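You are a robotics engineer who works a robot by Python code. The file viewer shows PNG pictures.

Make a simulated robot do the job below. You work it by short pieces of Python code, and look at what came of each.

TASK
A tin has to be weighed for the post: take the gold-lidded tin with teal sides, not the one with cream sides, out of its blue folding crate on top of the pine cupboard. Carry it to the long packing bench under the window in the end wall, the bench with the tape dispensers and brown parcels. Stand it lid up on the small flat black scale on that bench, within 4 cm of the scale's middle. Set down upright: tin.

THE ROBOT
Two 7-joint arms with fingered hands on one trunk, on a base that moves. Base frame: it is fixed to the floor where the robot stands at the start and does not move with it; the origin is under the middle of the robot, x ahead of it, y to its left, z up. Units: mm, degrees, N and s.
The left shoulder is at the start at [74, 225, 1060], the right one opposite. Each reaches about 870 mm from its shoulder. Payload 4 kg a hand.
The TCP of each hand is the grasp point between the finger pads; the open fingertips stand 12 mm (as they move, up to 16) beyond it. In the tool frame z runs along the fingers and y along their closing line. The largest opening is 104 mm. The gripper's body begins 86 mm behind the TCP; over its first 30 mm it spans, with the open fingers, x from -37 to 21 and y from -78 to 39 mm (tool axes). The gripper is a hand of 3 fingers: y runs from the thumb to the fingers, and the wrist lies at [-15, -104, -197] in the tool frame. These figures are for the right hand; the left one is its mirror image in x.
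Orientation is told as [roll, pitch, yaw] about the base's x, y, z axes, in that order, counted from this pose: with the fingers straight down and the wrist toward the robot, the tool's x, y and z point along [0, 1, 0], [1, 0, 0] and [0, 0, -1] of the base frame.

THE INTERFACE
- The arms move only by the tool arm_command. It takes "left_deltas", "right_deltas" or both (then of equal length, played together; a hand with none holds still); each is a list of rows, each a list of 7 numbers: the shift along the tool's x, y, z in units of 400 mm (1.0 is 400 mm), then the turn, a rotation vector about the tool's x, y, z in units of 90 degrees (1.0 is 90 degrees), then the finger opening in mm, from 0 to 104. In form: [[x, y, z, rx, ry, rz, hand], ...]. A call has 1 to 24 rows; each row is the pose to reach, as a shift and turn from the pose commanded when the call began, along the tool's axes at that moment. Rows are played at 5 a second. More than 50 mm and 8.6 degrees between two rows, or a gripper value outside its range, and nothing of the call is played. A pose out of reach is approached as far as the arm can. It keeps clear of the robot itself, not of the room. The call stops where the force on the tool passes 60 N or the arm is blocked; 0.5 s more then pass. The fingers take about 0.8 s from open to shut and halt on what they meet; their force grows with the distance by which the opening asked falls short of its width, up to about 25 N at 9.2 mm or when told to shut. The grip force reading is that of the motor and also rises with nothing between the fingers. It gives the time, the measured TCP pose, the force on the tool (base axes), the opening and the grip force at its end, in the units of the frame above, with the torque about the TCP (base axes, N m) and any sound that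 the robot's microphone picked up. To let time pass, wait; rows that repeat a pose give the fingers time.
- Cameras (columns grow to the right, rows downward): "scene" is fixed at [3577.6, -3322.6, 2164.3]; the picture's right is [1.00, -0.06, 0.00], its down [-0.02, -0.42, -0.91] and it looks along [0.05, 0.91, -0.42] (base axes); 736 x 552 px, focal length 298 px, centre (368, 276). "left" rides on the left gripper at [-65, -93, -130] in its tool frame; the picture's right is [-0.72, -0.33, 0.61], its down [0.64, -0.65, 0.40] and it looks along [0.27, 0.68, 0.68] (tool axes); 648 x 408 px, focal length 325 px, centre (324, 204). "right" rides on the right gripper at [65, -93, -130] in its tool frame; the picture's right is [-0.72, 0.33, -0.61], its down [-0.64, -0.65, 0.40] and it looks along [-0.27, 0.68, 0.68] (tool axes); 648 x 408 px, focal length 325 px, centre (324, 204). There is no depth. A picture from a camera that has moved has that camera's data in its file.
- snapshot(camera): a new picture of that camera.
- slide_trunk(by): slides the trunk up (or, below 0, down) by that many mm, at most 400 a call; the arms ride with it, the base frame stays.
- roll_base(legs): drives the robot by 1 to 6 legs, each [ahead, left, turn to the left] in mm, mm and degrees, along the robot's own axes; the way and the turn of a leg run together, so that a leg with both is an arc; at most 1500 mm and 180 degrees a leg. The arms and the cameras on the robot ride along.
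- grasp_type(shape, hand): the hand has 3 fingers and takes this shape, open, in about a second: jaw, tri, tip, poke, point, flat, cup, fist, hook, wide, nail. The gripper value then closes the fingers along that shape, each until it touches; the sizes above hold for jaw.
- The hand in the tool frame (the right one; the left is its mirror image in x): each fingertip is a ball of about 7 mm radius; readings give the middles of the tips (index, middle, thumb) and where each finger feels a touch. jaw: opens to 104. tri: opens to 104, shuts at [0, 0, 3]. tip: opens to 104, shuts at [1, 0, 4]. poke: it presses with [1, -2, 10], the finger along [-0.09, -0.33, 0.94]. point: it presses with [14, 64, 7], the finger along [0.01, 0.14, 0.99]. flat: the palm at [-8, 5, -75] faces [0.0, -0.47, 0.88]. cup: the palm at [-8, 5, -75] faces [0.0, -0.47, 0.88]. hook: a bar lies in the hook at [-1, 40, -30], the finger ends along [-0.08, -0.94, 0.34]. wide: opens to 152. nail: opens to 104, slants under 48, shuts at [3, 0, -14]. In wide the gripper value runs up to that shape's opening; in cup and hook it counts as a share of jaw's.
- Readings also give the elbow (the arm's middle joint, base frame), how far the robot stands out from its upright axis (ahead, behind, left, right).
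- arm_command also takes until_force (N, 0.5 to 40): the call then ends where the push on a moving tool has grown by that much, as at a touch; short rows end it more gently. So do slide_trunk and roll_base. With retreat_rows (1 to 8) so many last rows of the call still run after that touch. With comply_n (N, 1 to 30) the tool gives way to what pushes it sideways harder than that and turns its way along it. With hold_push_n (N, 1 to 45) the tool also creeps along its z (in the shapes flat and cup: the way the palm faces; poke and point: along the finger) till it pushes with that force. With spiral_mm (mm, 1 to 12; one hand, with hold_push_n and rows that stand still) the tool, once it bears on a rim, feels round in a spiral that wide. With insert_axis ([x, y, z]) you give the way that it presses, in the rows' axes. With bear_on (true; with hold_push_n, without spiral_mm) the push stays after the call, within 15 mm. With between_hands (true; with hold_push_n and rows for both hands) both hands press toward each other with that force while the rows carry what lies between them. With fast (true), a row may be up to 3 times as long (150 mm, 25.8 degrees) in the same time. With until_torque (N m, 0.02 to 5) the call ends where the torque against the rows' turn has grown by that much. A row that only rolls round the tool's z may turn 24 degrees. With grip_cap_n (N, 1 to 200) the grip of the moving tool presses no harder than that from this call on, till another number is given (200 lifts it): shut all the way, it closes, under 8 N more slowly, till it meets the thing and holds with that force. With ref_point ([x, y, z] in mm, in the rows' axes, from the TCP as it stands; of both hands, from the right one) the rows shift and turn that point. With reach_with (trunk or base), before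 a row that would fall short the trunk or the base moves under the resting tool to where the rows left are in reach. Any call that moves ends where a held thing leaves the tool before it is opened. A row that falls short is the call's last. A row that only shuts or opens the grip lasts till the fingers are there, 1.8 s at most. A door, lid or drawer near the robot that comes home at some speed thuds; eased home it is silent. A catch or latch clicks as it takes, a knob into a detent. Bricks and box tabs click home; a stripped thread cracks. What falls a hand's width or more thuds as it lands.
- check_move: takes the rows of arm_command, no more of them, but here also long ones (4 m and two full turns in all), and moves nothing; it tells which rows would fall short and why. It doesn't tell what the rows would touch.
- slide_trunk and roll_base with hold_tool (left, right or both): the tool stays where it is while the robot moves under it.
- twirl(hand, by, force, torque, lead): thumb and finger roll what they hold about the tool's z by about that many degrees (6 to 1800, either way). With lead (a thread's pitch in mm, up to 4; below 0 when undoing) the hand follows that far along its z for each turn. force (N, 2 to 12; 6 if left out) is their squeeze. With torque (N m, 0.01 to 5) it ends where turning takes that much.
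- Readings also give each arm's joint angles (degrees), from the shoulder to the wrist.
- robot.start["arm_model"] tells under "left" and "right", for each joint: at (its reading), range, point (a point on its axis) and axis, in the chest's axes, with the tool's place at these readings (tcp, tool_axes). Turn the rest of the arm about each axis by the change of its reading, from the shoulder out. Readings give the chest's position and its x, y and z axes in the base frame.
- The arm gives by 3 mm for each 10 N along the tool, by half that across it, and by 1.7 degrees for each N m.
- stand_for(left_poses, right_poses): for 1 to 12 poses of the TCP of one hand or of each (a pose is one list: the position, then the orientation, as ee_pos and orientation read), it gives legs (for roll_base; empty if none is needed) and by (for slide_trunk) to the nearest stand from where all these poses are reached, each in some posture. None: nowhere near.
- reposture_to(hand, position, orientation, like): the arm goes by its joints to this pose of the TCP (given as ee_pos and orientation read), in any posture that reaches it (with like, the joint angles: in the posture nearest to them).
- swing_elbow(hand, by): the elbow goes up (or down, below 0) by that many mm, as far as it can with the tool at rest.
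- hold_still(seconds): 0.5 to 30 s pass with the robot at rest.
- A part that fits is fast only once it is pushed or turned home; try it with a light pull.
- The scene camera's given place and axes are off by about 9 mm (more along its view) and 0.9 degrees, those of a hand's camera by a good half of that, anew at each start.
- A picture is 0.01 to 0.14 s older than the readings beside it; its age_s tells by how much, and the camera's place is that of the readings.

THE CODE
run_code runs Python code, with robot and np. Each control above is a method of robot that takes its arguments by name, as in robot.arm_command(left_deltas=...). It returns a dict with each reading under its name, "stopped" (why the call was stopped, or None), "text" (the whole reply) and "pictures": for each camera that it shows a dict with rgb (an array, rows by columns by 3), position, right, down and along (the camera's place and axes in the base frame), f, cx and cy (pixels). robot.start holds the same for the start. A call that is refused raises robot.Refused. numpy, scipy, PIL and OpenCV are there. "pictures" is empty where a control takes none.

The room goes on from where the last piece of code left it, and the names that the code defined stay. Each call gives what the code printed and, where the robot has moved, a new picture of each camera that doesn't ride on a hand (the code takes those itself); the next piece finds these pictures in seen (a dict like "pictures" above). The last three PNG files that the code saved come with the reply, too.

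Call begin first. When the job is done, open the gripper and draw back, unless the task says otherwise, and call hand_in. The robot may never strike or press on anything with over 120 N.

Request:
begin()

```text
The code runs in /workdir/runs/start0.
time: 0.0
left_ee_pos: [428.4, 382.9, 991.6]
left_orientation: [0.2, 0.0, 0.3]
left_force: [-0.1, 0.1, 0.4]
left_torque: [0.02, 0.02, -0.02]
left_grip_width: 103.5
left_grip_force: 0.0
left_shape: jaw
left_fingertips: [[-7.4, 57.7, 2.8], [11.0, 58.7, 4.1], [-0.3, -59.1, 2.2]]
left_joint angles: [13.8, 70.1, 26.3, 131.4, 74.1, -104.4, 33.8]
left_elbow: [140.7, 527.9, 975.2]
right_ee_pos: [506.4, -42.2, 1052.1]
right_orientation: [-0.6, -0.3, -0.1]
right_force: [-0.1, -0.4, -0.4]
right_torque: [-0.02, -0.02, -0.03]
right_grip_width: 103.6
right_grip_force: 0.1
right_shape: jaw
right_fingertips: [[5.9, 57.8, 2.7], [-11.4, 58.9, 4.6], [0.7, -59.2, 2.6]]
right_joint angles: [80.9, 47.8, -40.3, 118.8, 66.5, -110.3, 75.2]
right_elbow: [376.8, -363.4, 1099.6]
trunk travel left (down, up): [-475.0, 465.0]
robot x, y, heading: [2.1, 1.1, 0.2]
stands out: [582.0, 305.0, 625.0, 417.0]
chest position: [2.2, 20.3, 1062.8]
chest axes: [[1.0, 0.0, -0.0022], [0.0, 0.9998, -0.0203], [0.0022, 0.0203, 0.9998]]
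at 0 s; pictures: scene
```

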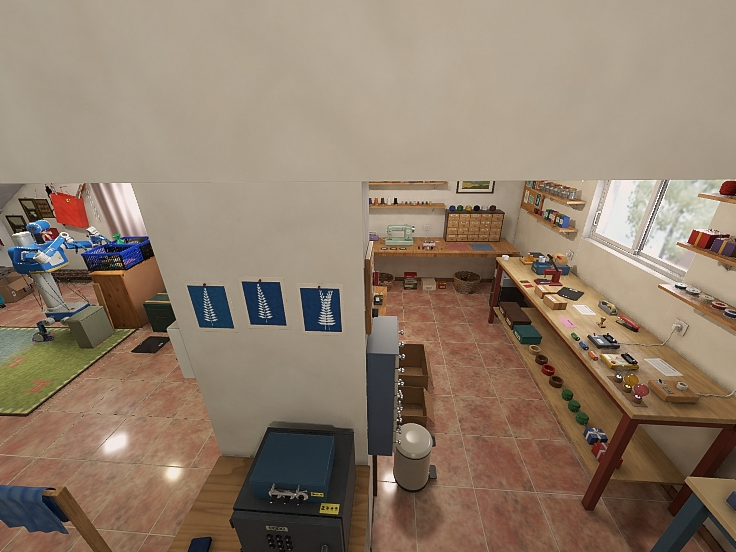

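```python
from PIL import Image
import json
print(robot.start.keys())
print(robot.start['arm_model'])
def save(img,name,scale=1,box=None):
    im=Image.fromarray(np.asarray(img).astype(np.uint8))
    if box: im=im.crop(box)
    if scale!=1: im=im.resize((int(im.width*scale),int(im.height*scale)),Image.LANCZOS)
    im.save(name)
def snap(c):
    r=robot.snapshot(camera=c)
    return r['pictures'][c]
S=snap('scene');L=snap('left');R=snap('right')
for p in (S,L,R): print({k:v for k,v in p.items() if k!='rgb'})
save(S['rgb'],'s.png',4,(0,170,220,420))
save(L['rgb'],'l.png',2)
save(R['rgb'],'r.png',2)
```

```text
dict_keys(['stopped', 'text', 'time', 'left_ee_pos', 'left_orientation', 'left_force', 'left_torque', 'left_grip_width', 'left_grip_force', 'left_shape', 'left_fingertips', 'left_joint angles', 'left_elbow', 'right_ee_pos', 'right_orientation', 'right_force', 'right_torque', 'right_grip_width', 'right_grip_force', 'right_shape', 'right_fingertips', 'right_joint angles', 'right_elbow', 'trunk travel left (down, up)', 'robot x, y, heading', 'stands out', 'chest position', 'chest axes', 'pictures', 'arm_model'])
{'left': {'at': [13.78, 70.09, 26.29, 131.43, 74.08, -104.37, 33.79], 'range': [[-66.0, 170.0], [-23.0, 147.0], [-147.0, 147.0], [2.0, 144.0], [-164.0, 164.0], [-115.0, 115.0], [-172.0, 172.0]], 'point': [[67.7, 133.5, 0.2], [72.6, 203.3, 2.2], [86.5, 293.7, -27.0], [142.3, 506.9, -76.8], [211.7, 471.9, -3.7], [319.0, 349.1, 140.3], [352.3, 351.1, 96.6]], 'axis': [[0.0007, -0.9491, -0.3149], [0.9707, -0.075, 0.2282], [-0.1443, -0.9415, 0.3046], [0.602, -0.3278, -0.7281], [-0.4933, 0.5643, -0.662], [-0.4386, -0.8185, -0.371], [-0.6052, -0.036, 0.7952]], 'slides': [False, False, False, False, False, False, False], 'tcp': [424.4, 342.7, -56.9], 'tool_axes': [[-0.0049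, 0.9991, 0.0416], [1.0, 0.0047, 0.0045], [0.0043, 0.0416, -0.9991]]}, 'right': {'at': [80.86, 47.76, -40.35, 118.82, 66.49, -110.32, 75.22], 'range': [[-66.0, 170.0], [-23.0, 147.0], [-147.0, 147.0], [2.0, 144.0], [-164.0, 164.0], [-115.0, 115.0], [-172.0, 172.0]], 'point': [[67.7, -176.4, -6.1], [88.1, -241.6, 9.3], [169.7, -292.2, 10.3], [373.5, -388.2, 28.3], [400.2, -300.1, 82.3], [395.9, -105.9, 180.3], [429.3, -104.5, 136.6]], 'axis': [[-0.0006, -0.9611, 0.2761], [-0.1567, -0.2726, -0.9493], [0.8501, -0.5266, 0.0108], [-0.2817, -0.4373, 0.8541], [-0.0199, 0.8926, 0.4504], [0.7673, -0.2752, 0.5792], [0.608, 0.0249, -0.7936]], 'slides': [False, False, False, False, False, False, False], 'tcp': [501.9, -84.6, -15.6], 'tool_axes': [[0.0016, 0.9995, 0.0325], [1.0, -0.0018, 0.0077], [0.0077, 0.0325, -0.9994]]}}
{'position': array([ 3577.6, -3322.6,  2164.3]), 'right': array([ 0.9984, -0.0559,  0.    ]), 'down': array([-0.0235, -0.4208, -0.9068]), 'along': array([ 0.0507,  0.9054, -0.4215]), 'f': 297.8, 'cx': 368.0, 'cy': 276.0, 'age_s': 0.023}
{'position': array([ 335.3,  317.8, 1122. ]), 'right': array([-0.3225, -0.7208, -0.6135]), 'down': array([-0.6569,  0.6371, -0.4032]), 'along': array([ 0.6815,  0.273 , -0.6789]), 'f': 325.3, 'cx': 324.0, 'cy': 204.0, 'age_s': 0.026}
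{'position': array([ 412.2,   23.4, 1180.9]), 'right': array([ 0.3241, -0.7145,  0.62  ]), 'down': array([-0.653 , -0.6432, -0.3998]), 'along': array([ 0.6845, -0.2753, -0.6751]), 'f': 325.3, 'cx': 324.0, 'cy': 204.0, 'age_s': 0.04}
at 0 s; pictures: s.png, l.png, r.png
```

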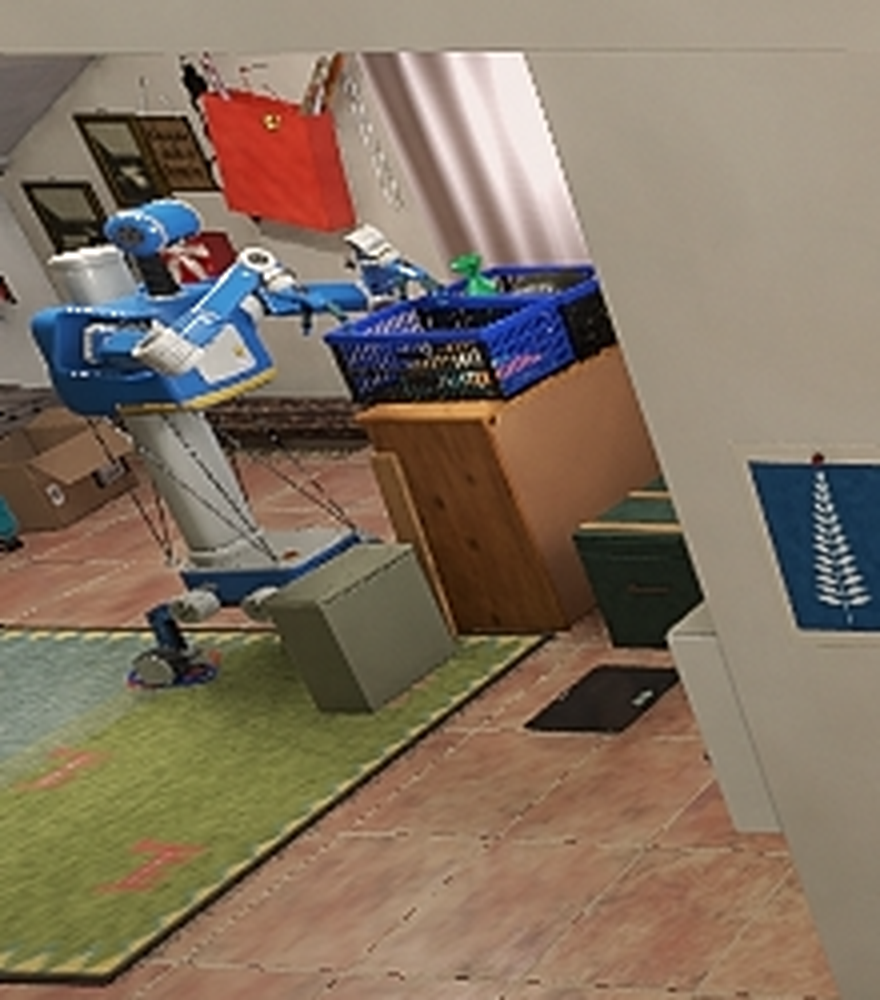

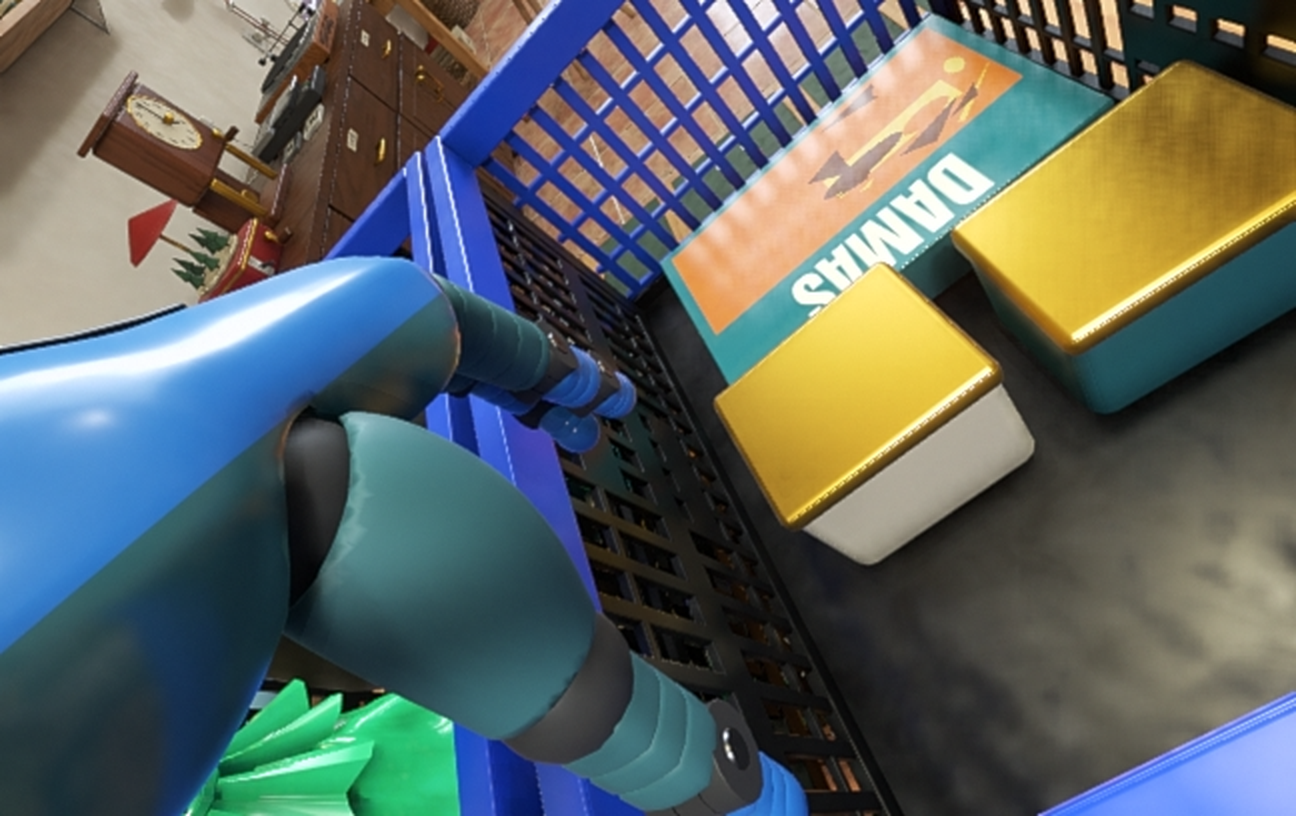

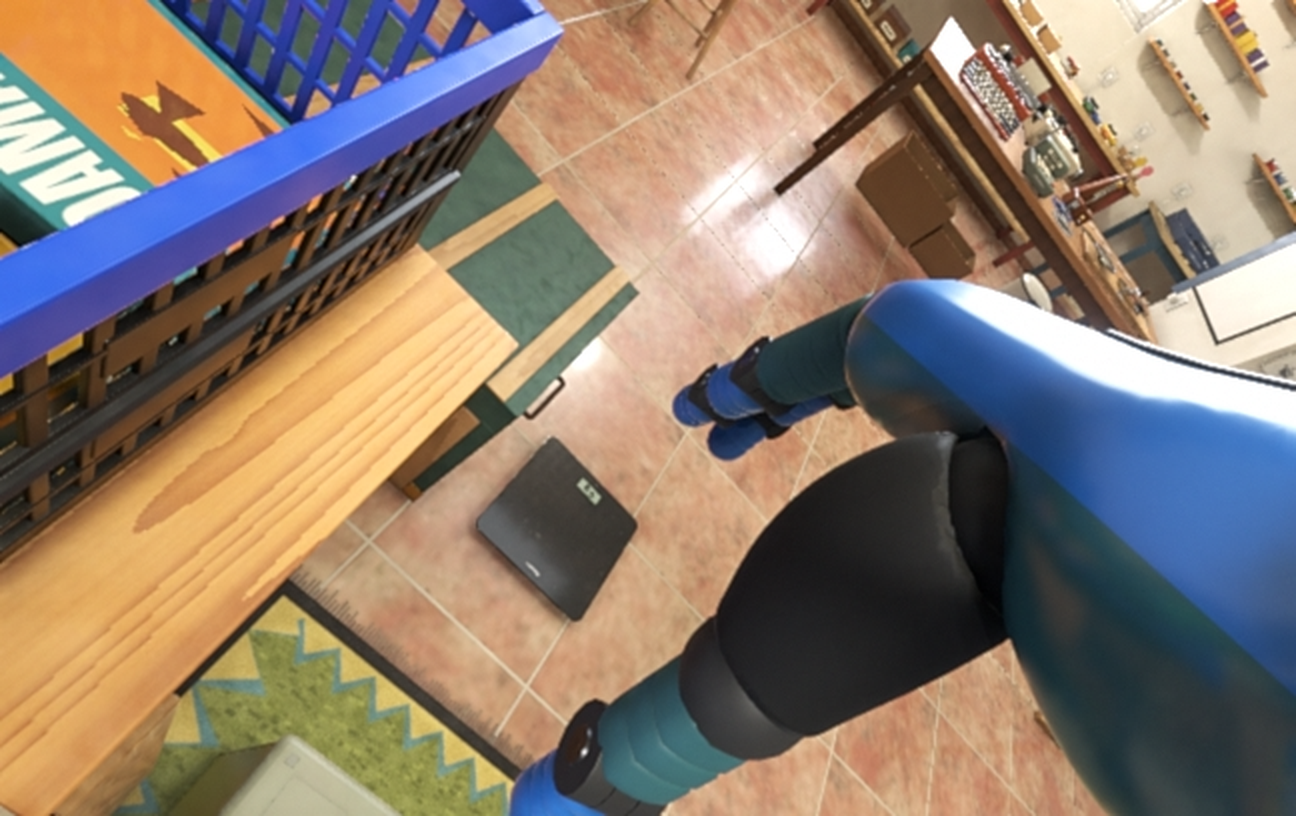

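```python
from scipy.spatial.transform import Rotation as Rot, Slerp
import cv2
R0=np.array([[0,1,0],[1,0,0],[0,0,-1.]]).T
def o2R(o): return Rot.from_euler('xyz',o,degrees=True).as_matrix()@R0
def R2o(Rm): return Rot.from_matrix(Rm@R0.T).as_euler('xyz',degrees=True)
def ray(p,u,v):
    d=p['along']+p['right']*(u-p['cx'])/p['f']+p['down']*(v-p['cy'])/p['f']
    return np.array(p['position'],float),d/np.linalg.norm(d)
def onz(p,u,v,z):
    o,d=ray(p,u,v); return o+d*(z-o[2])/d[2]
def proj(p,X):
    d=np.asarray(X,float)-p['position']
    z=d@p['along']
    return np.array([p['cx']+p['f']*(d@p['right'])/z,p['cy']+p['f']*(d@p['down'])/z])
def tri(obs):
    A=np.zeros((3,3));b=np.zeros(3)
    for p,u,v in obs:
        o,d=ray(p,u,v);M=np.eye(3)-np.outer(d,d);A+=M;b+=M@o
    X=np.linalg.solve(A,b)
    return X,[np.round(proj(p,X)-[u,v],1) for p,u,v in obs]
np.set_printoptions(precision=1,suppress=True)
S0,L0,Rr0=S,L,R
save(S['rgb'],'s1.png',4,(480,230,736,450))
save(S['rgb'],'s2.png',3,(350,170,736,552))
for n,uv in dict(box_br=(93,347),box_bl=(80,347),cup_bl=(114,328),cup_br=(142,327),scale1=(131,352),scale2=(156,353),scale3=(169,337),scale4=(149,336),wallL=(222,455),white=(184,378),white2=(195,378),benchleg=(588,508),benchleg2=(491,322),bin=(412,485),basket=(466,290),rugc=(27,415),rugc2=(138,329)).items():
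    print(n,onz(S,*uv,0))
```

```text
box_br [ 601.6 -415.     0. ]
box_bl [ 453.7 -406.7    0. ]
cup_bl [573.  -39.4   0. ]
cup_br [909.7 -36.5   0. ]
scale1 [1092.  -529.9    0. ]
scale2 [1379.8 -563.     0. ]
scale3 [1363.3 -269.7    0. ]
scale4 [1112.2 -235.8    0. ]
wallL [ 2563.5 -1800.2     0. ]
white [1880.  -969.9    0. ]
white2 [1989. -976.    0.]
benchleg [ 5055.  -2293.6     0. ]
benchleg2 [5348.3 -172.7    0. ]
bin [ 3949.4 -2091.4     0. ]
basket [5341.   721.4    0. ]
rugc [  750.4 -1342.1     0. ]
rugc2 [887.2 -78.5   0. ]
at 0 s; pictures: s1.png, s2.png
```

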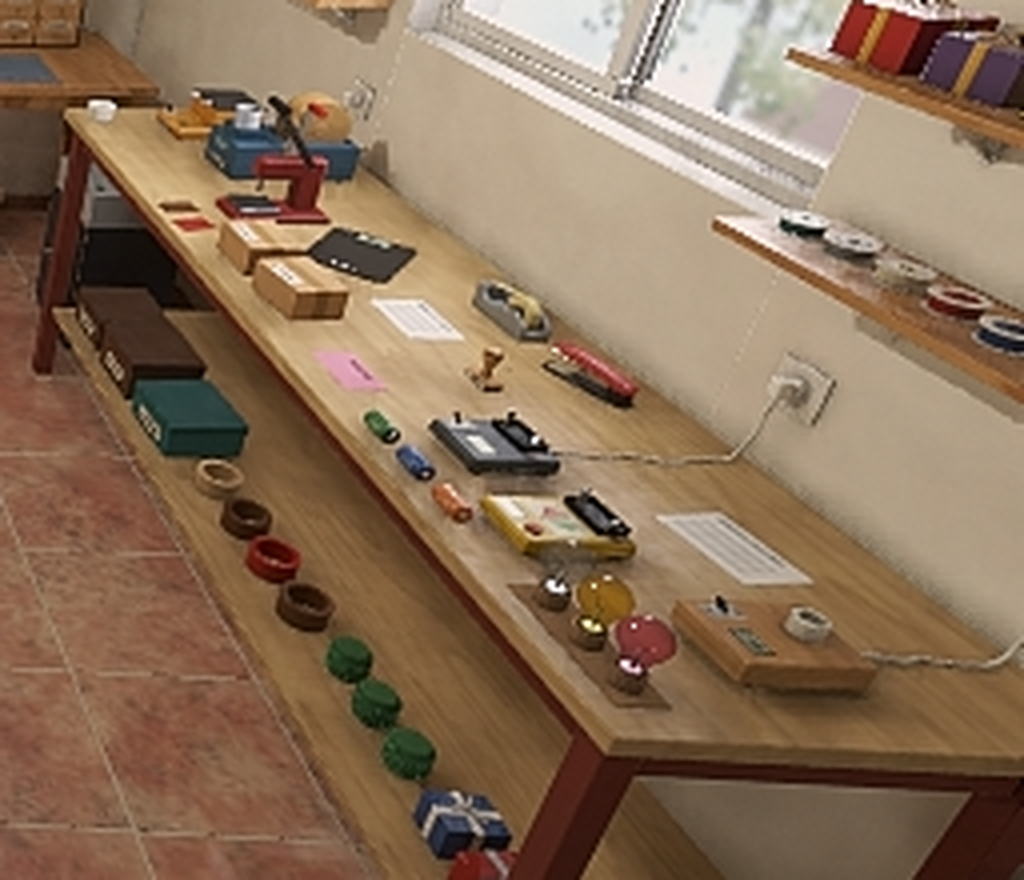

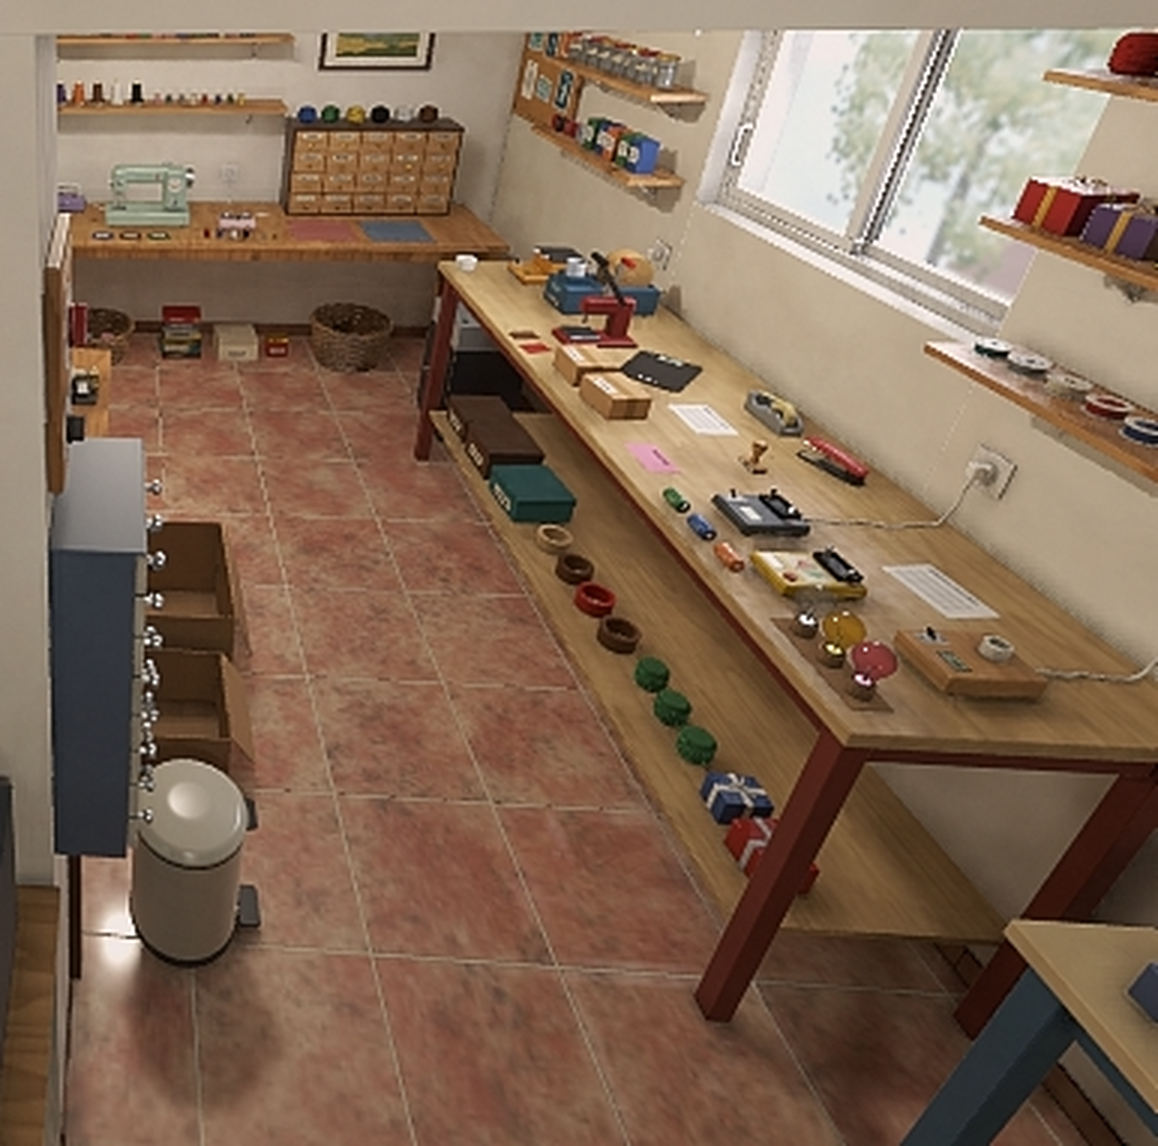

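```python
ST=dict(robot.start)
def upd(r):
    for k,v in r.items():
        if k not in('pictures',): ST[k]=v
    return r
def pose(h): return np.array(ST[h+'_ee_pos'],float),o2R(ST[h+'_orientation'])
GR={'left':104,'right':104}
def rows_to(h,pos,Rm=None,grip=None,step=35,astep=7,n=None,start=None):
    p0,Ra=pose(h) if start is None else start
    if Rm is None: Rm=Ra
    if pos is None: pos=p0
    g=GR[h] if grip is None else grip
    d=Ra.T@(np.asarray(pos,float)-p0)
    rv=Rot.from_matrix(Ra.T@Rm).as_rotvec(degrees=True)
    if n is None: n=max(1,int(np.ceil(np.linalg.norm(d)/step)),int(np.ceil(np.linalg.norm(rv)/astep)))
    return [list(d*(i/n)/400)+list(rv*(i/n)/90)+[g] for i in range(1,n+1)]
def brief(h=None):
    for hh in ([h] if h else ['left','right']):
        print(hh,'pos',ST[hh+'_ee_pos'],'ori',ST[hh+'_orientation'],'F',ST[hh+'_force'],'grip',ST[hh+'_grip_width'],ST[hh+'_grip_force'],'elbow',ST[hh+'_elbow'],'q',ST[hh+'_joint angles'])
    print('t',ST['time'],'base',ST['robot x, y, heading'],'out',ST['stands out'],'trunk',ST['trunk travel left (down, up)'],'stopped',ST['stopped'])
def move(h,pos=None,Rm=None,grip=None,step=35,astep=7,quiet=False,**kw):
    if grip is not None: GR[h]=grip
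    p0,Ra=pose(h)
    if pos is None: pos=p0
    if Rm is None: Rm=Ra
    for it in range(6):
        rows=rows_to(h,pos,Rm,step=step,astep=astep)
        last=len(rows)<=24
        r=upd(robot.arm_command(**{h+'_deltas':rows[:24]},**kw))
        if r['stopped'] or last: break
    p,Rn=pose(h)
    e=np.linalg.norm(p-pos);ea=np.degrees(Rot.from_matrix(Rn.T@Rm).magnitude())
    if r['stopped'] or e>5 or ea>2: print('!! move',h,'err',round(e,1),round(ea,1),r['stopped']); 
    if not quiet: brief(h)
    return r
def check(h,pos,Rm=None):
    rows=rows_to(h,pos,Rm,step=60,astep=12)
    if len(rows)>24: rows=rows_to(h,pos,Rm,n=24)
    r=robot.check_move(**{h+'_deltas':rows})
    return r['text']
print(check('left',[400,330,1150],o2R([0,15,0])))
r=move('left',[428,383,1120],o2R([0,0,0]))
print(r['text']); print(r['pictures'].keys())
L1=snap('left')
r=move('left',[440,260,1150],o2R([0,20,0]))
L2=snap('left')
save(L1['rgb'],'l1.png',2);save(L2['rgb'],'l2.png',2)
```

```text
every row is in reach
left fingertips at the last pose, as now bent (base frame): [[454.0, 323.0, 1133.0], [455.0, 340.0, 1131.0], [342.0, 329.0, 1164.0]]
left pos [425.7, 381.1, 1120.5] ori [-0.1, -0.1, 0.2] F [-0.4, 0.2, -0.7] grip 103.5 0.0 elbow [113.9, 531.9, 1137.4] q [22.0, 99.8, 23.3, 117.0, 98.3, -94.0, 35.5]
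t 2.0 base [2.1, 1.1, 0.2] out [581.0, 305.0, 627.0, 417.0] trunk [-475.0, 465.0] stopped None
time: 2.0
left_ee_pos: [425.7, 381.1, 1120.5]
left_orientation: [-0.1, -0.1, 0.2]
left_force: [-0.4, 0.2, -0.7]
left_torque: [0.01, 0.01, -0.01]
left_grip_width: 103.5
left_grip_force: 0.0
left_shape: jaw
left_fingertips: [[-7.4, 57.7, 2.8], [11.0, 58.7, 4.1], [-0.3, -59.1, 2.2]]
left_joint angles: [22.0, 99.8, 23.3, 117.0, 98.3, -94.0, 35.5]
left_elbow: [113.9, 531.9, 1137.4]
right_ee_pos: [505.1, -42.8, 1051.0]
right_orientation: [-0.7, -0.3, -0.1]
right_force: [-0.5, -0.2, 0.0]
right_torque: [0.02, -0.03, 0.0]
right_grip_width: 103.6
right_grip_force: 0.0
right_shape: jaw
right_fingertips: [[5.9, 57.8, 2.7], [-11.4, 58.9, 4.6], [0.7, -59.2, 2.6]]
right_joint angles: [81.2, 47.7, -40.3, 118.8, 66.8, -110.7, 75.3]
right_elbow: [378.9, -365.0, 1099.2]
left joints allow a turn about the tool's z of: [100.0, -120.0]
trunk travel left (down, up): [-475.0, 465.0]
robot x, y, heading: [2.1, 1.1, 0.2]
stands out: [581.0, 305.0, 627.0, 417.0]
chest position: [2.6, 20.6, 1059.8]
chest axes: [[1.0, 0.0, -0.0021], [0.0, 0.9998, -0.0202], [0.0021, 0.0202, 0.9998]]
dict_keys([])
left pos [442.1, 261.5, 1149.8] ori [-0.2, 20.1, -0.2] F [-0.4, -0.6, 0.0] grip 103.9 0.0 elbow [128.8, 397.3, 1322.1] q [-10.3, 144.7, 35.8, 98.2, 136.4, -80.2, 31.1]
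t 4.0 base [2.1, 1.1, 0.2] out [581.0, 305.0, 504.0, 417.0] trunk [-475.0, 465.0] stopped None
at 4 s; pictures: scene, l1.png, l2.png
```

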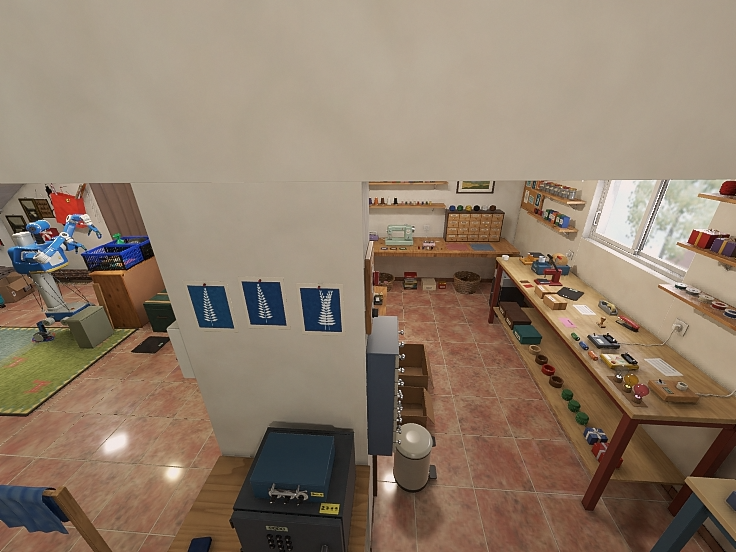

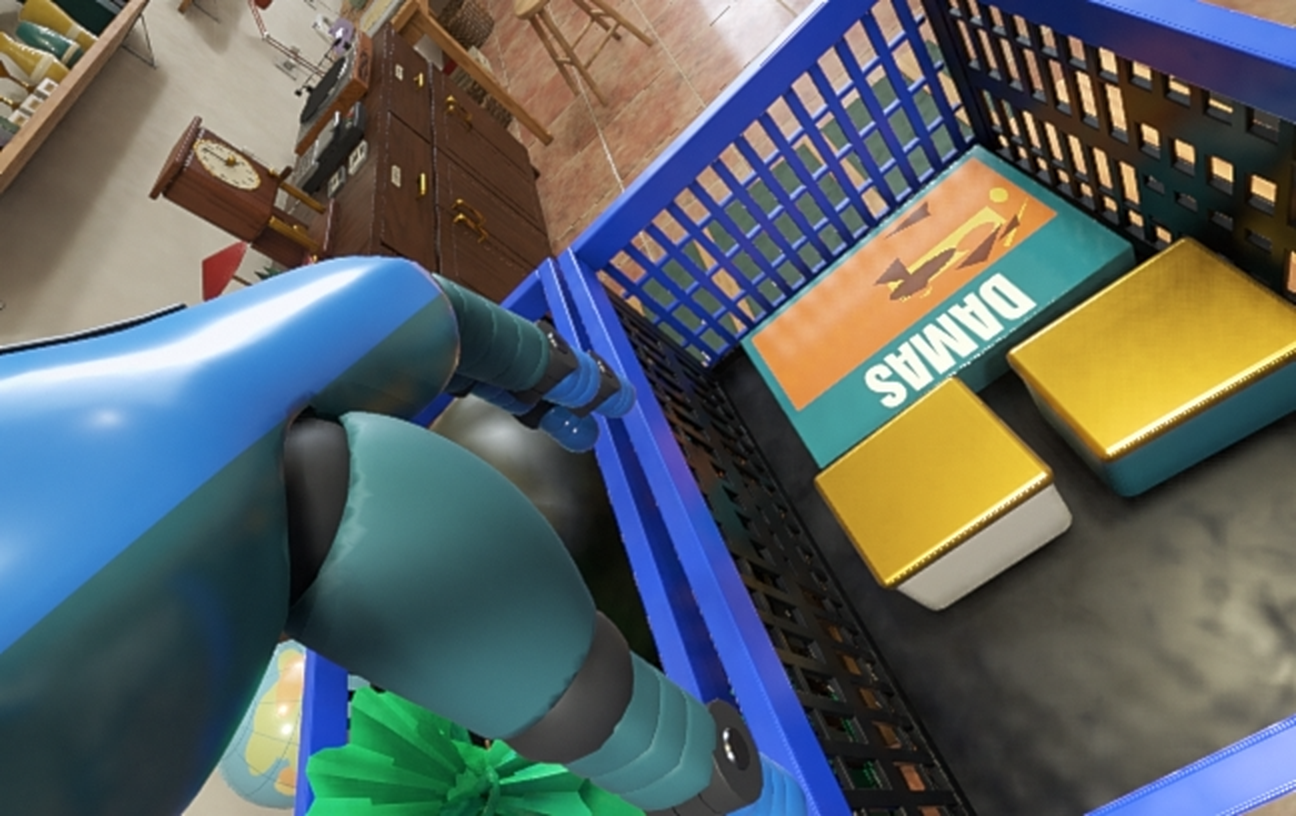

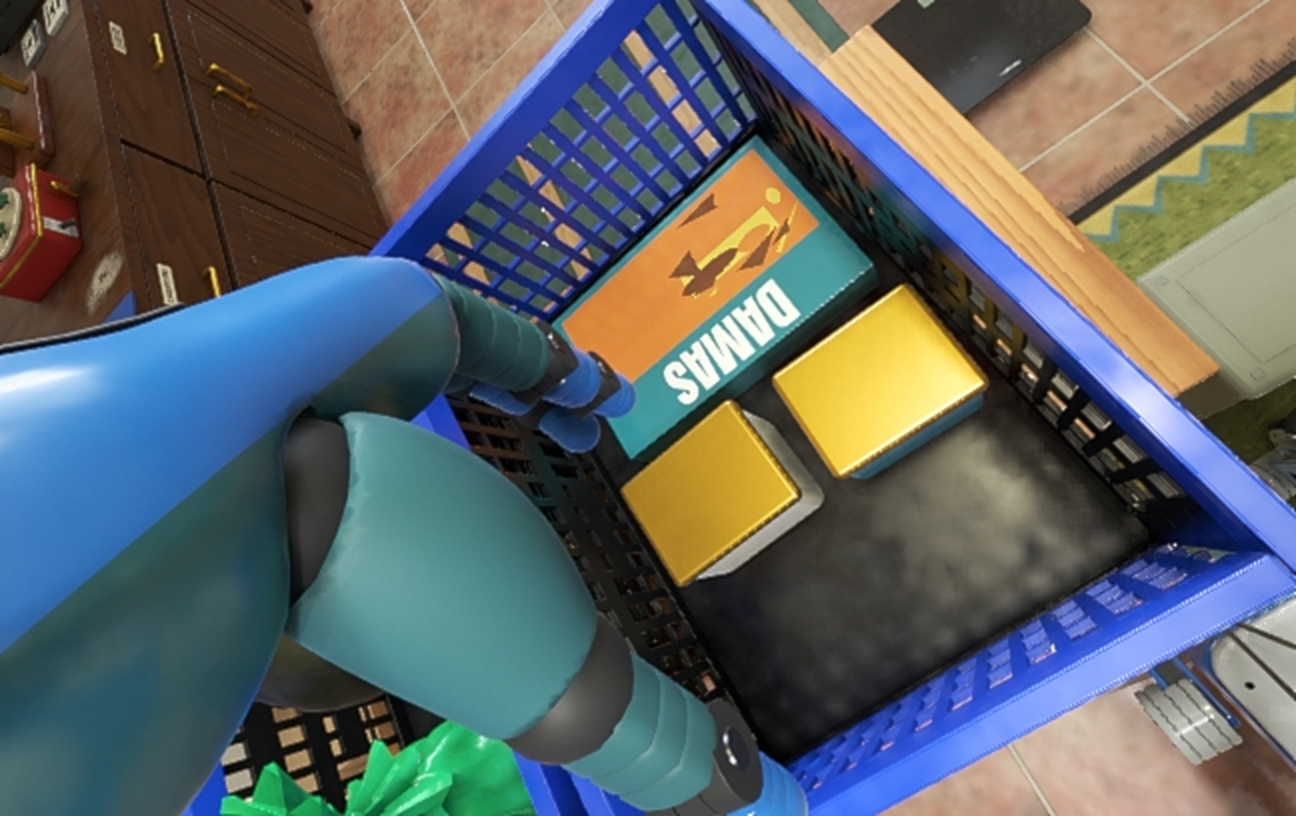

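```python
def T(name,*obs):
    X,res=tri([(p,u/2,v/2) for p,u,v in obs]); print(name,X,res); return X
A=T('A',(L0,953,235),(L1,1008,355),(L2,772,380))
B=T('B',(L0,1185,61),(L1,1187,238),(L2,903,284))
C=T('C',(L0,1072,345),(L1,1105,458),(L2,838,477))
Cb=T('Cb',(L0,1102,413),(L1,1127,497),(L2,858,478))
print('D',onz(L2,988/2,382/2,C[2]))
T('cream FL',(L0,713,402),(L1,815,480),(L2,621,490))
T('cream FR',(L0,882,263),(L1,953,377),(L2,733,401))
T('cream NR',(L0,1000,372),(L1,1053,475),(L2,801,495))
T('cream NL',(L0,790,526),(L1,888,586),(L2,680,587))
T('damas FR',(L0,935,14),(L1,978,146),(L2,756,136))
T('damas NR',(L0,1114,100),(L1,1134,246),(L2,874,266))
T('damas FL',(L0,662,260),(L1,741,341),(L2,552,322))
T('rim FL',(L0,438,138),(L1,570,248))
T('cupb corner',(Rr0,517,345),(L2,868,26))
for p,uv in ((L2,(1296,590)),(L2,(1268,552)),(L2,(690,0)),(L2,(750,0)),(L2,(372,252)),(L2,(1296,597)),(L2,(900,815)),(L1,(1296,25)),(L1,(1296,70)),(Rr0,(562,32))):
    print(uv,onz(p,uv[0]/2,uv[1]/2,960),onz(p,uv[0]/2,uv[1]/2,930))
```

```text
A [561.  243.  848.7] [array([-0.7, -0.9]), array([-1.2,  0.8]), array([ 1.3, -0.1])]
B [551.1 133.3 850.8] [array([-2.3, -0.2]), array([-1.5,  0.3]), array([2.3, 0.3])]
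C [476.7 250.1 848.8] [array([-1. , -0.5]), array([-1.1,  0.1]), array([1.2, 0.2])]
Cb [478.7 246.8 771.7] [array([-0.8, -0.7]), array([-2.4, -0.2]), array([2. , 0.6])]
D [468.2 140.4 848.8]
cream FL [567.6 385.9 861.4] [array([ 0.5, -0.7]), array([-1.4,  0.3]), array([0.9, 0.2])]
cream FR [565.8 275.3 859.6] [array([ 0.9, -0.5]), array([-0.4,  0.4]), array([-0.3, -0. ])]
cream NR [481.2 276.5 857.8] [array([ 0.2, -1. ]), array([-1.4,  0.7]), array([0.8, 0.1])]
cream NL [480.3 385.3 863.2] [array([-0.6, -1.2]), array([-1.4,  0.6]), array([1.5, 0.1])]
damas FR [754.  126.7 808.2] [array([-1.2, -0. ]), array([-0.7,  0.2]), array([ 1.5, -0. ])]
damas NR [592.1 134.1 809.7] [array([-0. , -0.3]), array([-1.5,  0.2]), array([1.1, 0.2])]
damas FL [767.5 377.6 806.9] [array([-0.3,  0.4]), array([-0.6, -0.5]), array([0.8, 0.2])]
rim FL [797.8 421.8 985.1] [array([ 0.6, -0.9]), array([-0.5,  0.7])]
cupb corner [804.9 -16.1 741.8] [array([-0.4,  0.2]), array([-0.1, -0.5])]
(1296, 590) [319.9 128.2 960. ] [313.  122.3 930. ]
(1268, 552) [335.1 125.1 960. ] [329.5 118.9 930. ]
(690, 0) [760.9 118.7 960. ] [792.5 111.9 930. ]
(750, 0) [723.4  95.6 960. ] [751.7  86.8 930. ]
(372, 252) [833.3 421.2 960. ] [871.2 440.8 930. ]
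(1296, 597) [318. 130. 960.] [310.9 124.2 930. ]
(900, 815) [320.6 312.1 960. ] [313.8 322.2 930. ]
(1296, 25) [539.7  87.  960. ] [561.1  63.4 930. ]
(1296, 70) [522.1 104.9 960. ] [541.7  83.2 930. ]
(562, 32) [840.2 103.6 960. ] [898.3 114.4 930. ]
at 4 s; pictures: none, as the robot has not moved
```

```python
def level(p,W=1000,H=800,f=420,pitch=None,yaw=None):
    a=p['along']
    if yaw is None: yaw=np.degrees(np.arctan2(a[1],a[0]))
    if pitch is None: pitch=np.degrees(np.arcsin(a[2]))
    cy,sy,cp,sp=np.cos(np.radians(yaw)),np.sin(np.radians(yaw)),np.cos(np.radians(pitch)),np.sin(np.radians(pitch))
    al=np.array([cy*cp,sy*cp,sp]);ri=np.array([sy,-cy,0]);dn=np.cross(al,ri)
    u,v=np.meshgrid(np.arange(W),np.arange(H))
    d=al+((u-W/2)/f)[...,None]*ri+((v-H/2)/f)[...,None]*dn
    z=d@p['along'];z=np.where(z>1e-3,z,1e-3)
    mx=(p['cx']+p['f']*(d@p['right'])/z).astype(np.float32);my=(p['cy']+p['f']*(d@p['down'])/z).astype(np.float32)
    img=cv2.remap(np.ascontiguousarray(p['rgb']).astype(np.uint8),mx,my,cv2.INTER_CUBIC,borderValue=(0,0,0))
    return dict(rgb=img,position=np.array(p['position'],float),along=al,right=ri,down=dn,f=f,cx=W/2,cy=H/2)
print(onz(L2,1218/2,372/2,742), onz(L2,1175/2,398/2,742))
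print(check('left',[400,330,1280],o2R([0,-30,0])))
r=move('left',[420,330,1290],o2R([0,-30,0]))
V1=level(snap('left'),1100,900,480)
save(V1['rgb'],'v1.png')
```

```text
[397.8  18.8 742. ] [399.6  48.4 742. ]
every row is in reach
left fingertips at the last pose, as now bent (base frame): [[451.0, 323.0, 1307.0], [452.0, 340.0, 1307.0], [349.0, 329.0, 1249.0]]
left pos [418.9, 328.3, 1288.7] ori [0.2, -29.9, 0.2] F [0.0, -0.4, 0.2] grip 103.9 0.0 elbow [83.2, 512.7, 1203.6] q [19.4, 112.1, 42.7, 115.3, 95.7, -80.5, 42.9]
t 6.7 base [2.1, 1.1, 0.2] out [581.0, 305.0, 611.0, 417.0] trunk [-475.0, 465.0] stopped None
at 7 s; pictures: scene, v1.png
```

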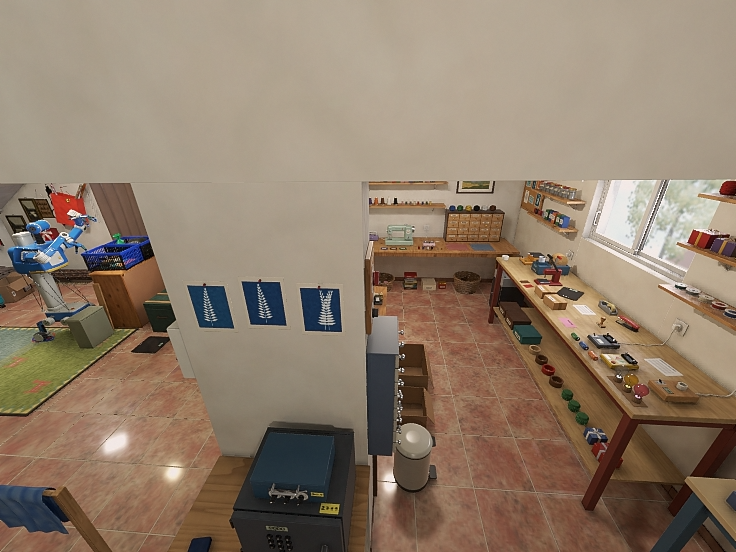

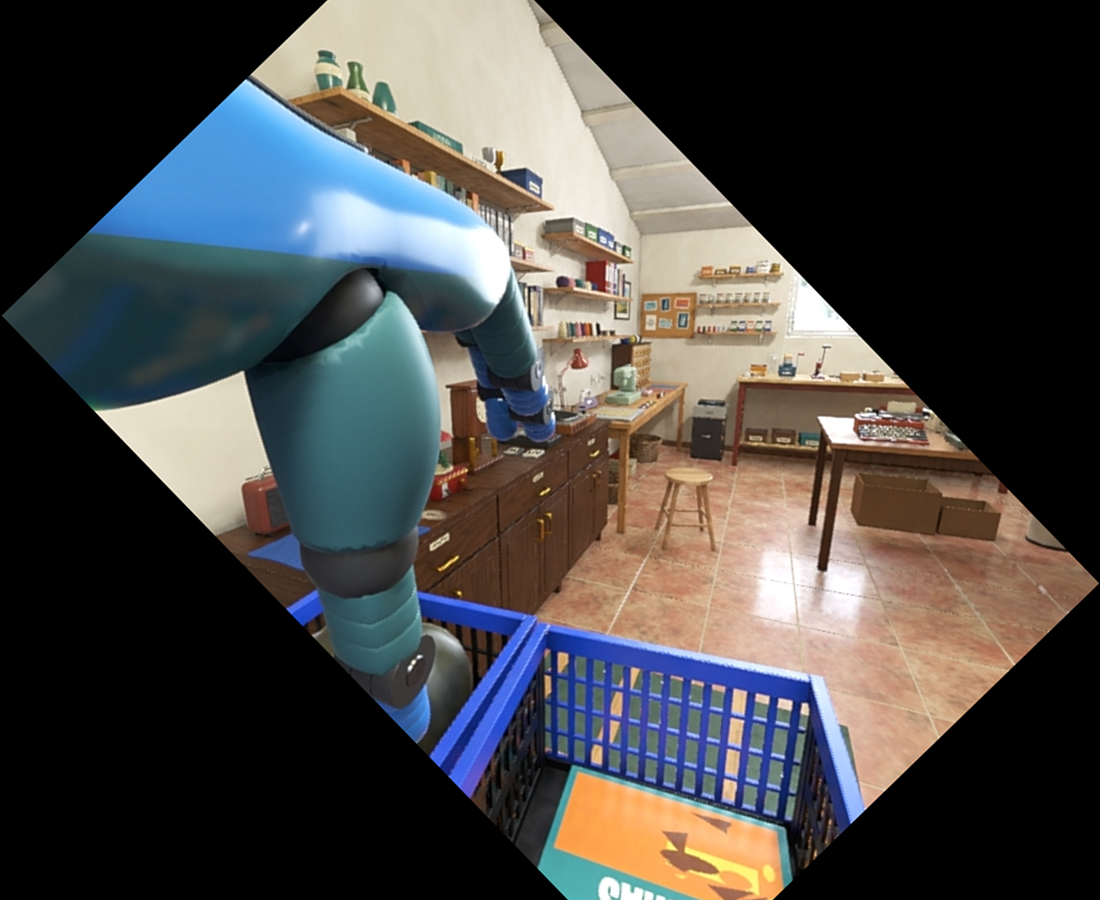

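```python
print(check('left',[460,260,1330],o2R([0,-25,-35])))
r=move('left',[460,260,1330],o2R([0,-25,-35]))
V2=level(snap('left'),1100,900,480)
save(V2['rgb'],'v2.png')
print(check('left',[460,200,1360],o2R([0,-20,-70])))
```

```text
every row is in reach
left fingertips at the last pose, as now bent (base frame): [[500.0, 224.0, 1354.0], [511.0, 237.0, 1353.0], [417.0, 291.0, 1305.0]]
left pos [460.7, 259.5, 1331.4] ori [0.0, -25.3, -35.4] F [0.1, -0.1, 0.1] grip 103.9 0.1 elbow [89.3, 460.3, 1278.6] q [1.9, 129.2, 41.8, 90.0, 142.9, -61.0, -5.2]
t 9.0 base [2.1, 1.1, 0.2] out [581.0, 305.0, 564.0, 417.0] trunk [-475.0, 465.0] stopped None
every row is in reach
left fingertips at the last pose, as now bent (base frame): [[472.0, 146.0, 1377.0], [489.0, 151.0, 1376.0], [440.0, 252.0, 1338.0]]
at 9 s; pictures: scene, v2.png
```

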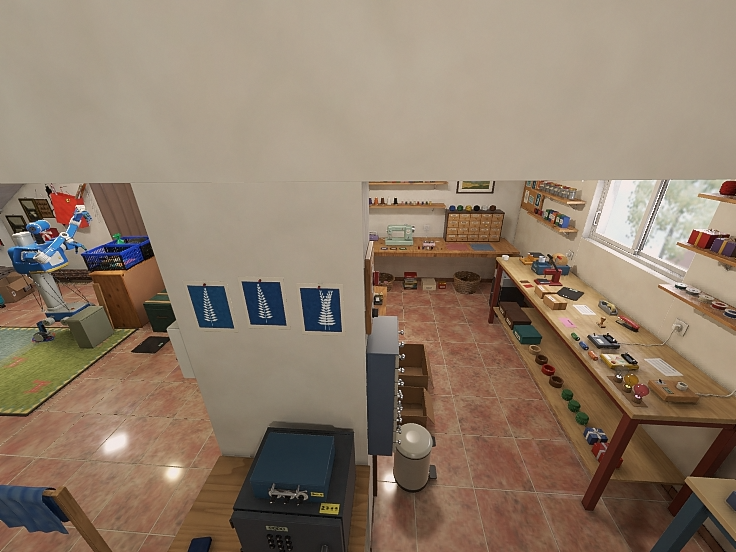

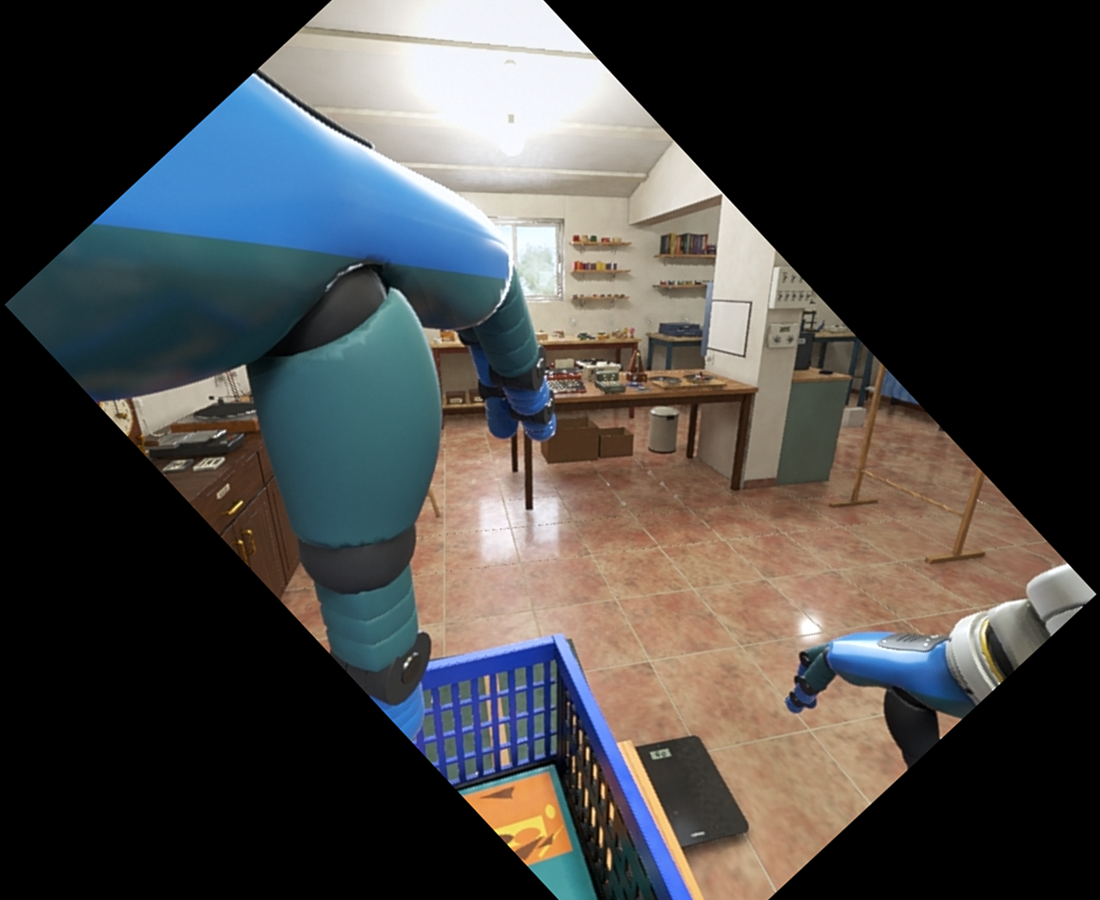

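```python
for n,uv in dict(stool1=(665,549),stool2=(714,549),stool3=(656,530),stool4=(701,528),tleg1=(822,570),tleg2=(812,524),sewleg=(621,532),sideb=(601,540),sideb2=(558,591),benchleg=(734,465),black=(692,459),black2=(723,460),box1=(855,524),box2=(994,539),sewleg2=(679,448)).items():
    print('V1',n,onz(V1,*uv,0))
for n,uv in dict(tleg1=(529,509),tleg2=(514,471),tleg3=(735,489),tleg4=(689,458),pillar=(776,486),cab=(828,480),rack1=(831,506),rack2=(876,502),rack3=(927,561),rack4=(984,554),bin=(662,452),benchleg=(631,418),stool=(438,516),scale1=(697,735),scale2=(749,830)).items():
    print('V2',n,onz(V2,*uv,0))
r=move('left',[400,450,1200],o2R([0,-10,0]))
```

```text
V1 stool1 [3139.6  353.6    0. ]
V1 stool2 [3227.    57.3   -0. ]
V1 stool3 [3421.7  430.8    0. ]
V1 stool4 [3545.   132.9    0. ]
V1 tleg1 [3118.9 -530.1    0. ]
V1 tleg2 [3841.4 -624.2    0. ]
V1 sewleg [3320.1  657.4    0. ]
V1 sideb [3155.9  765.    -0. ]
V1 sideb2 [2469.8  867.7    0. ]
V1 benchleg [5286.  -202.7    0. ]
V1 black [5403.   207.7    0. ]
V1 black2 [5454.2 -105.5    0. ]
V1 box1 [3927.9 -917.2    0. ]
V1 box2 [ 3905.3 -1720.9     0. ]
V1 sewleg2 [5857.1  355.8   -0. ]
V2 tleg1 [3127.4 -531.5    0. ]
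V2 tleg2 [3845.3 -618.4    0. ]
V2 tleg3 [ 2957.3 -2069.3    -0. ]
V2 tleg4 [ 3652.5 -2146.5     0. ]
V2 pillar [ 2904.1 -2398.4     0. ]
V2 cab [ 2868.4 -2867.9     0. ]
V2 rack1 [ 2503.  -2492.7     0. ]
V2 rack2 [ 2450.8 -2843.2     0. ]
V2 rack3 [ 1800.5 -2396.2     0. ]
V2 rack4 [ 1748.  -2772.2     0. ]
V2 bin [ 3870.7 -2009.7     0. ]
V2 benchleg [ 5033.9 -2315.1     0. ]
V2 stool [3220.    59.6    0. ]
V2 scale1 [1293.4 -567.8    0. ]
V2 scale2 [ 995.6 -525.7    0. ]
left pos [397.8, 450.5, 1200.8] ori [0.4, -9.8, 0.3] F [-0.3, 0.5, 0.7] grip 103.9 0.0 elbow [104.5, 540.4, 1121.0] q [14.6, 96.1, 45.8, 107.0, 95.0, -102.1, 23.4]
t 11.5 base [2.1, 1.1, 0.2] out [581.0, 305.0, 625.0, 417.0] trunk [-475.0, 465.0] stopped None
at 11 s; pictures: scene
```

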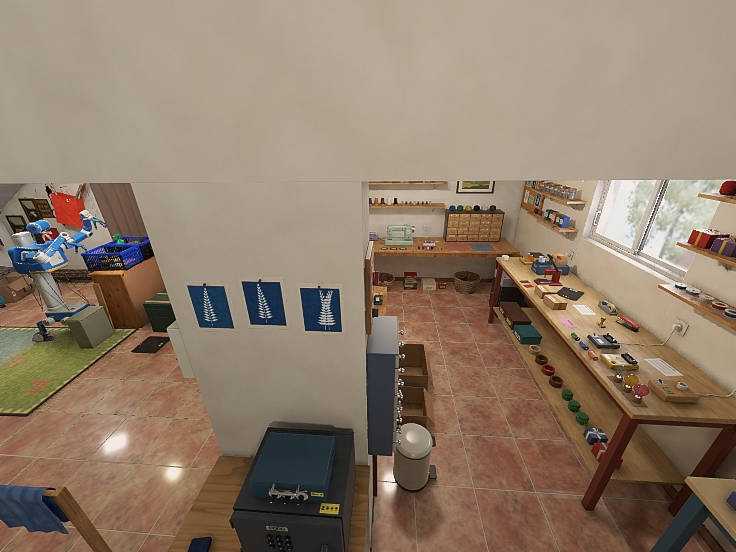

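```python
print(robot.stand_for(right_poses=[[514,192,815,0,0,-5],[514,192,1120,0,0,-5]])['text'])
r=upd(robot.slide_trunk(by=200)); brief()
print(check('right',[514,192,1120],o2R([0,0,-5])))
print(check('right',[514,192,815],o2R([0,0,-5])))
```

```text
legs: [[0.0, 75.0, 0.0]]
by: 0.0
left pos [397.7, 451.6, 1401.7] ori [0.4, -9.8, 0.2] F [0.6, -0.4, 0.2] grip 103.9 0.0 elbow [101.5, 536.5, 1324.9] q [13.4, 96.7, 46.7, 107.5, 95.6, -101.6, 24.1]
right pos [505.3, -41.6, 1250.6] ori [-0.7, -0.2, -0.1] F [-0.8, -0.3, 0.2] grip 103.6 0.0 elbow [372.4, -368.5, 1295.3] q [80.7, 48.4, -40.1, 119.3, 66.8, -110.5, 75.1]
t 14.7 base [2.0, 1.1, 0.2] out [581.0, 305.0, 630.0, 416.0] trunk [-675.0, 265.0] stopped None
every row is in reach
right fingertips at the last pose, as now bent (base frame): [[572.0, 191.0, 1117.0], [571.0, 174.0, 1116.0], [455.0, 195.0, 1118.0]]
every row is in reach
right fingertips at the last pose, as now bent (base frame): [[573.0, 192.0, 812.0], [572.0, 175.0, 811.0], [456.0, 196.0, 813.0]]
at 15 s; pictures: scene
```

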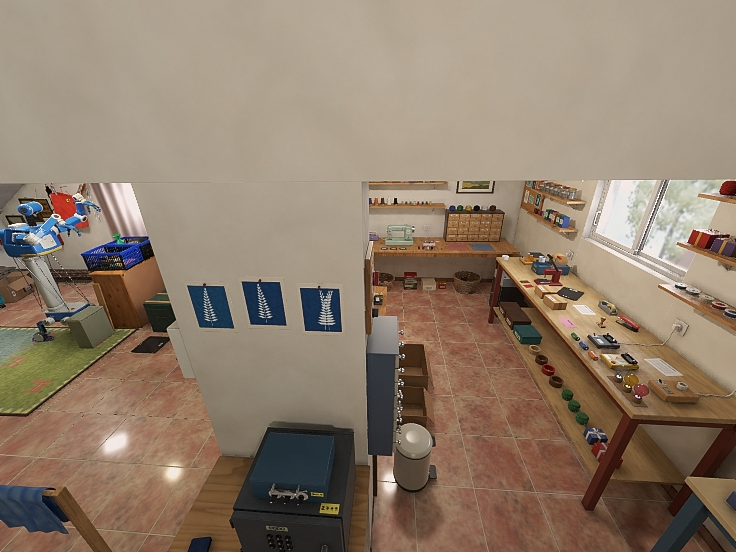

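```python
r=move('right',[470,150,1130],o2R([0,15,-5]))
Ra=snap('right')
r=move('right',[514,192,1060],o2R([0,0,-5]))
Rb=snap('right')
save(Ra['rgb'],'ra.png',2);save(Rb['rgb'],'rb.png',2)
```

```text
right pos [470.2, 150.0, 1131.6] ori [0.0, 14.8, -4.8] F [-0.5, 0.4, -0.7] grip 103.6 0.1 elbow [408.6, -208.9, 1323.8] q [95.5, 23.0, -68.1, 97.5, 75.3, -96.2, 97.2]
t 17.3 base [2.1, 1.2, 0.2] out [554.0, 306.0, 631.0, 287.0] trunk [-675.0, 265.0] stopped None
right pos [515.5, 188.9, 1060.4] ori [-0.1, 0.2, -5.1] F [-0.6, 0.1, 0.0] grip 104.0 0.0 elbow [408.9, -163.7, 1295.3] q [94.7, 13.7, -79.5, 91.0, 57.0, -89.6, 103.3]
t 19.1 base [2.1, 1.1, 0.2] out [590.0, 306.0, 631.0, 287.0] trunk [-675.0, 265.0] stopped None
at 19 s; pictures: scene, ra.png, rb.png
```

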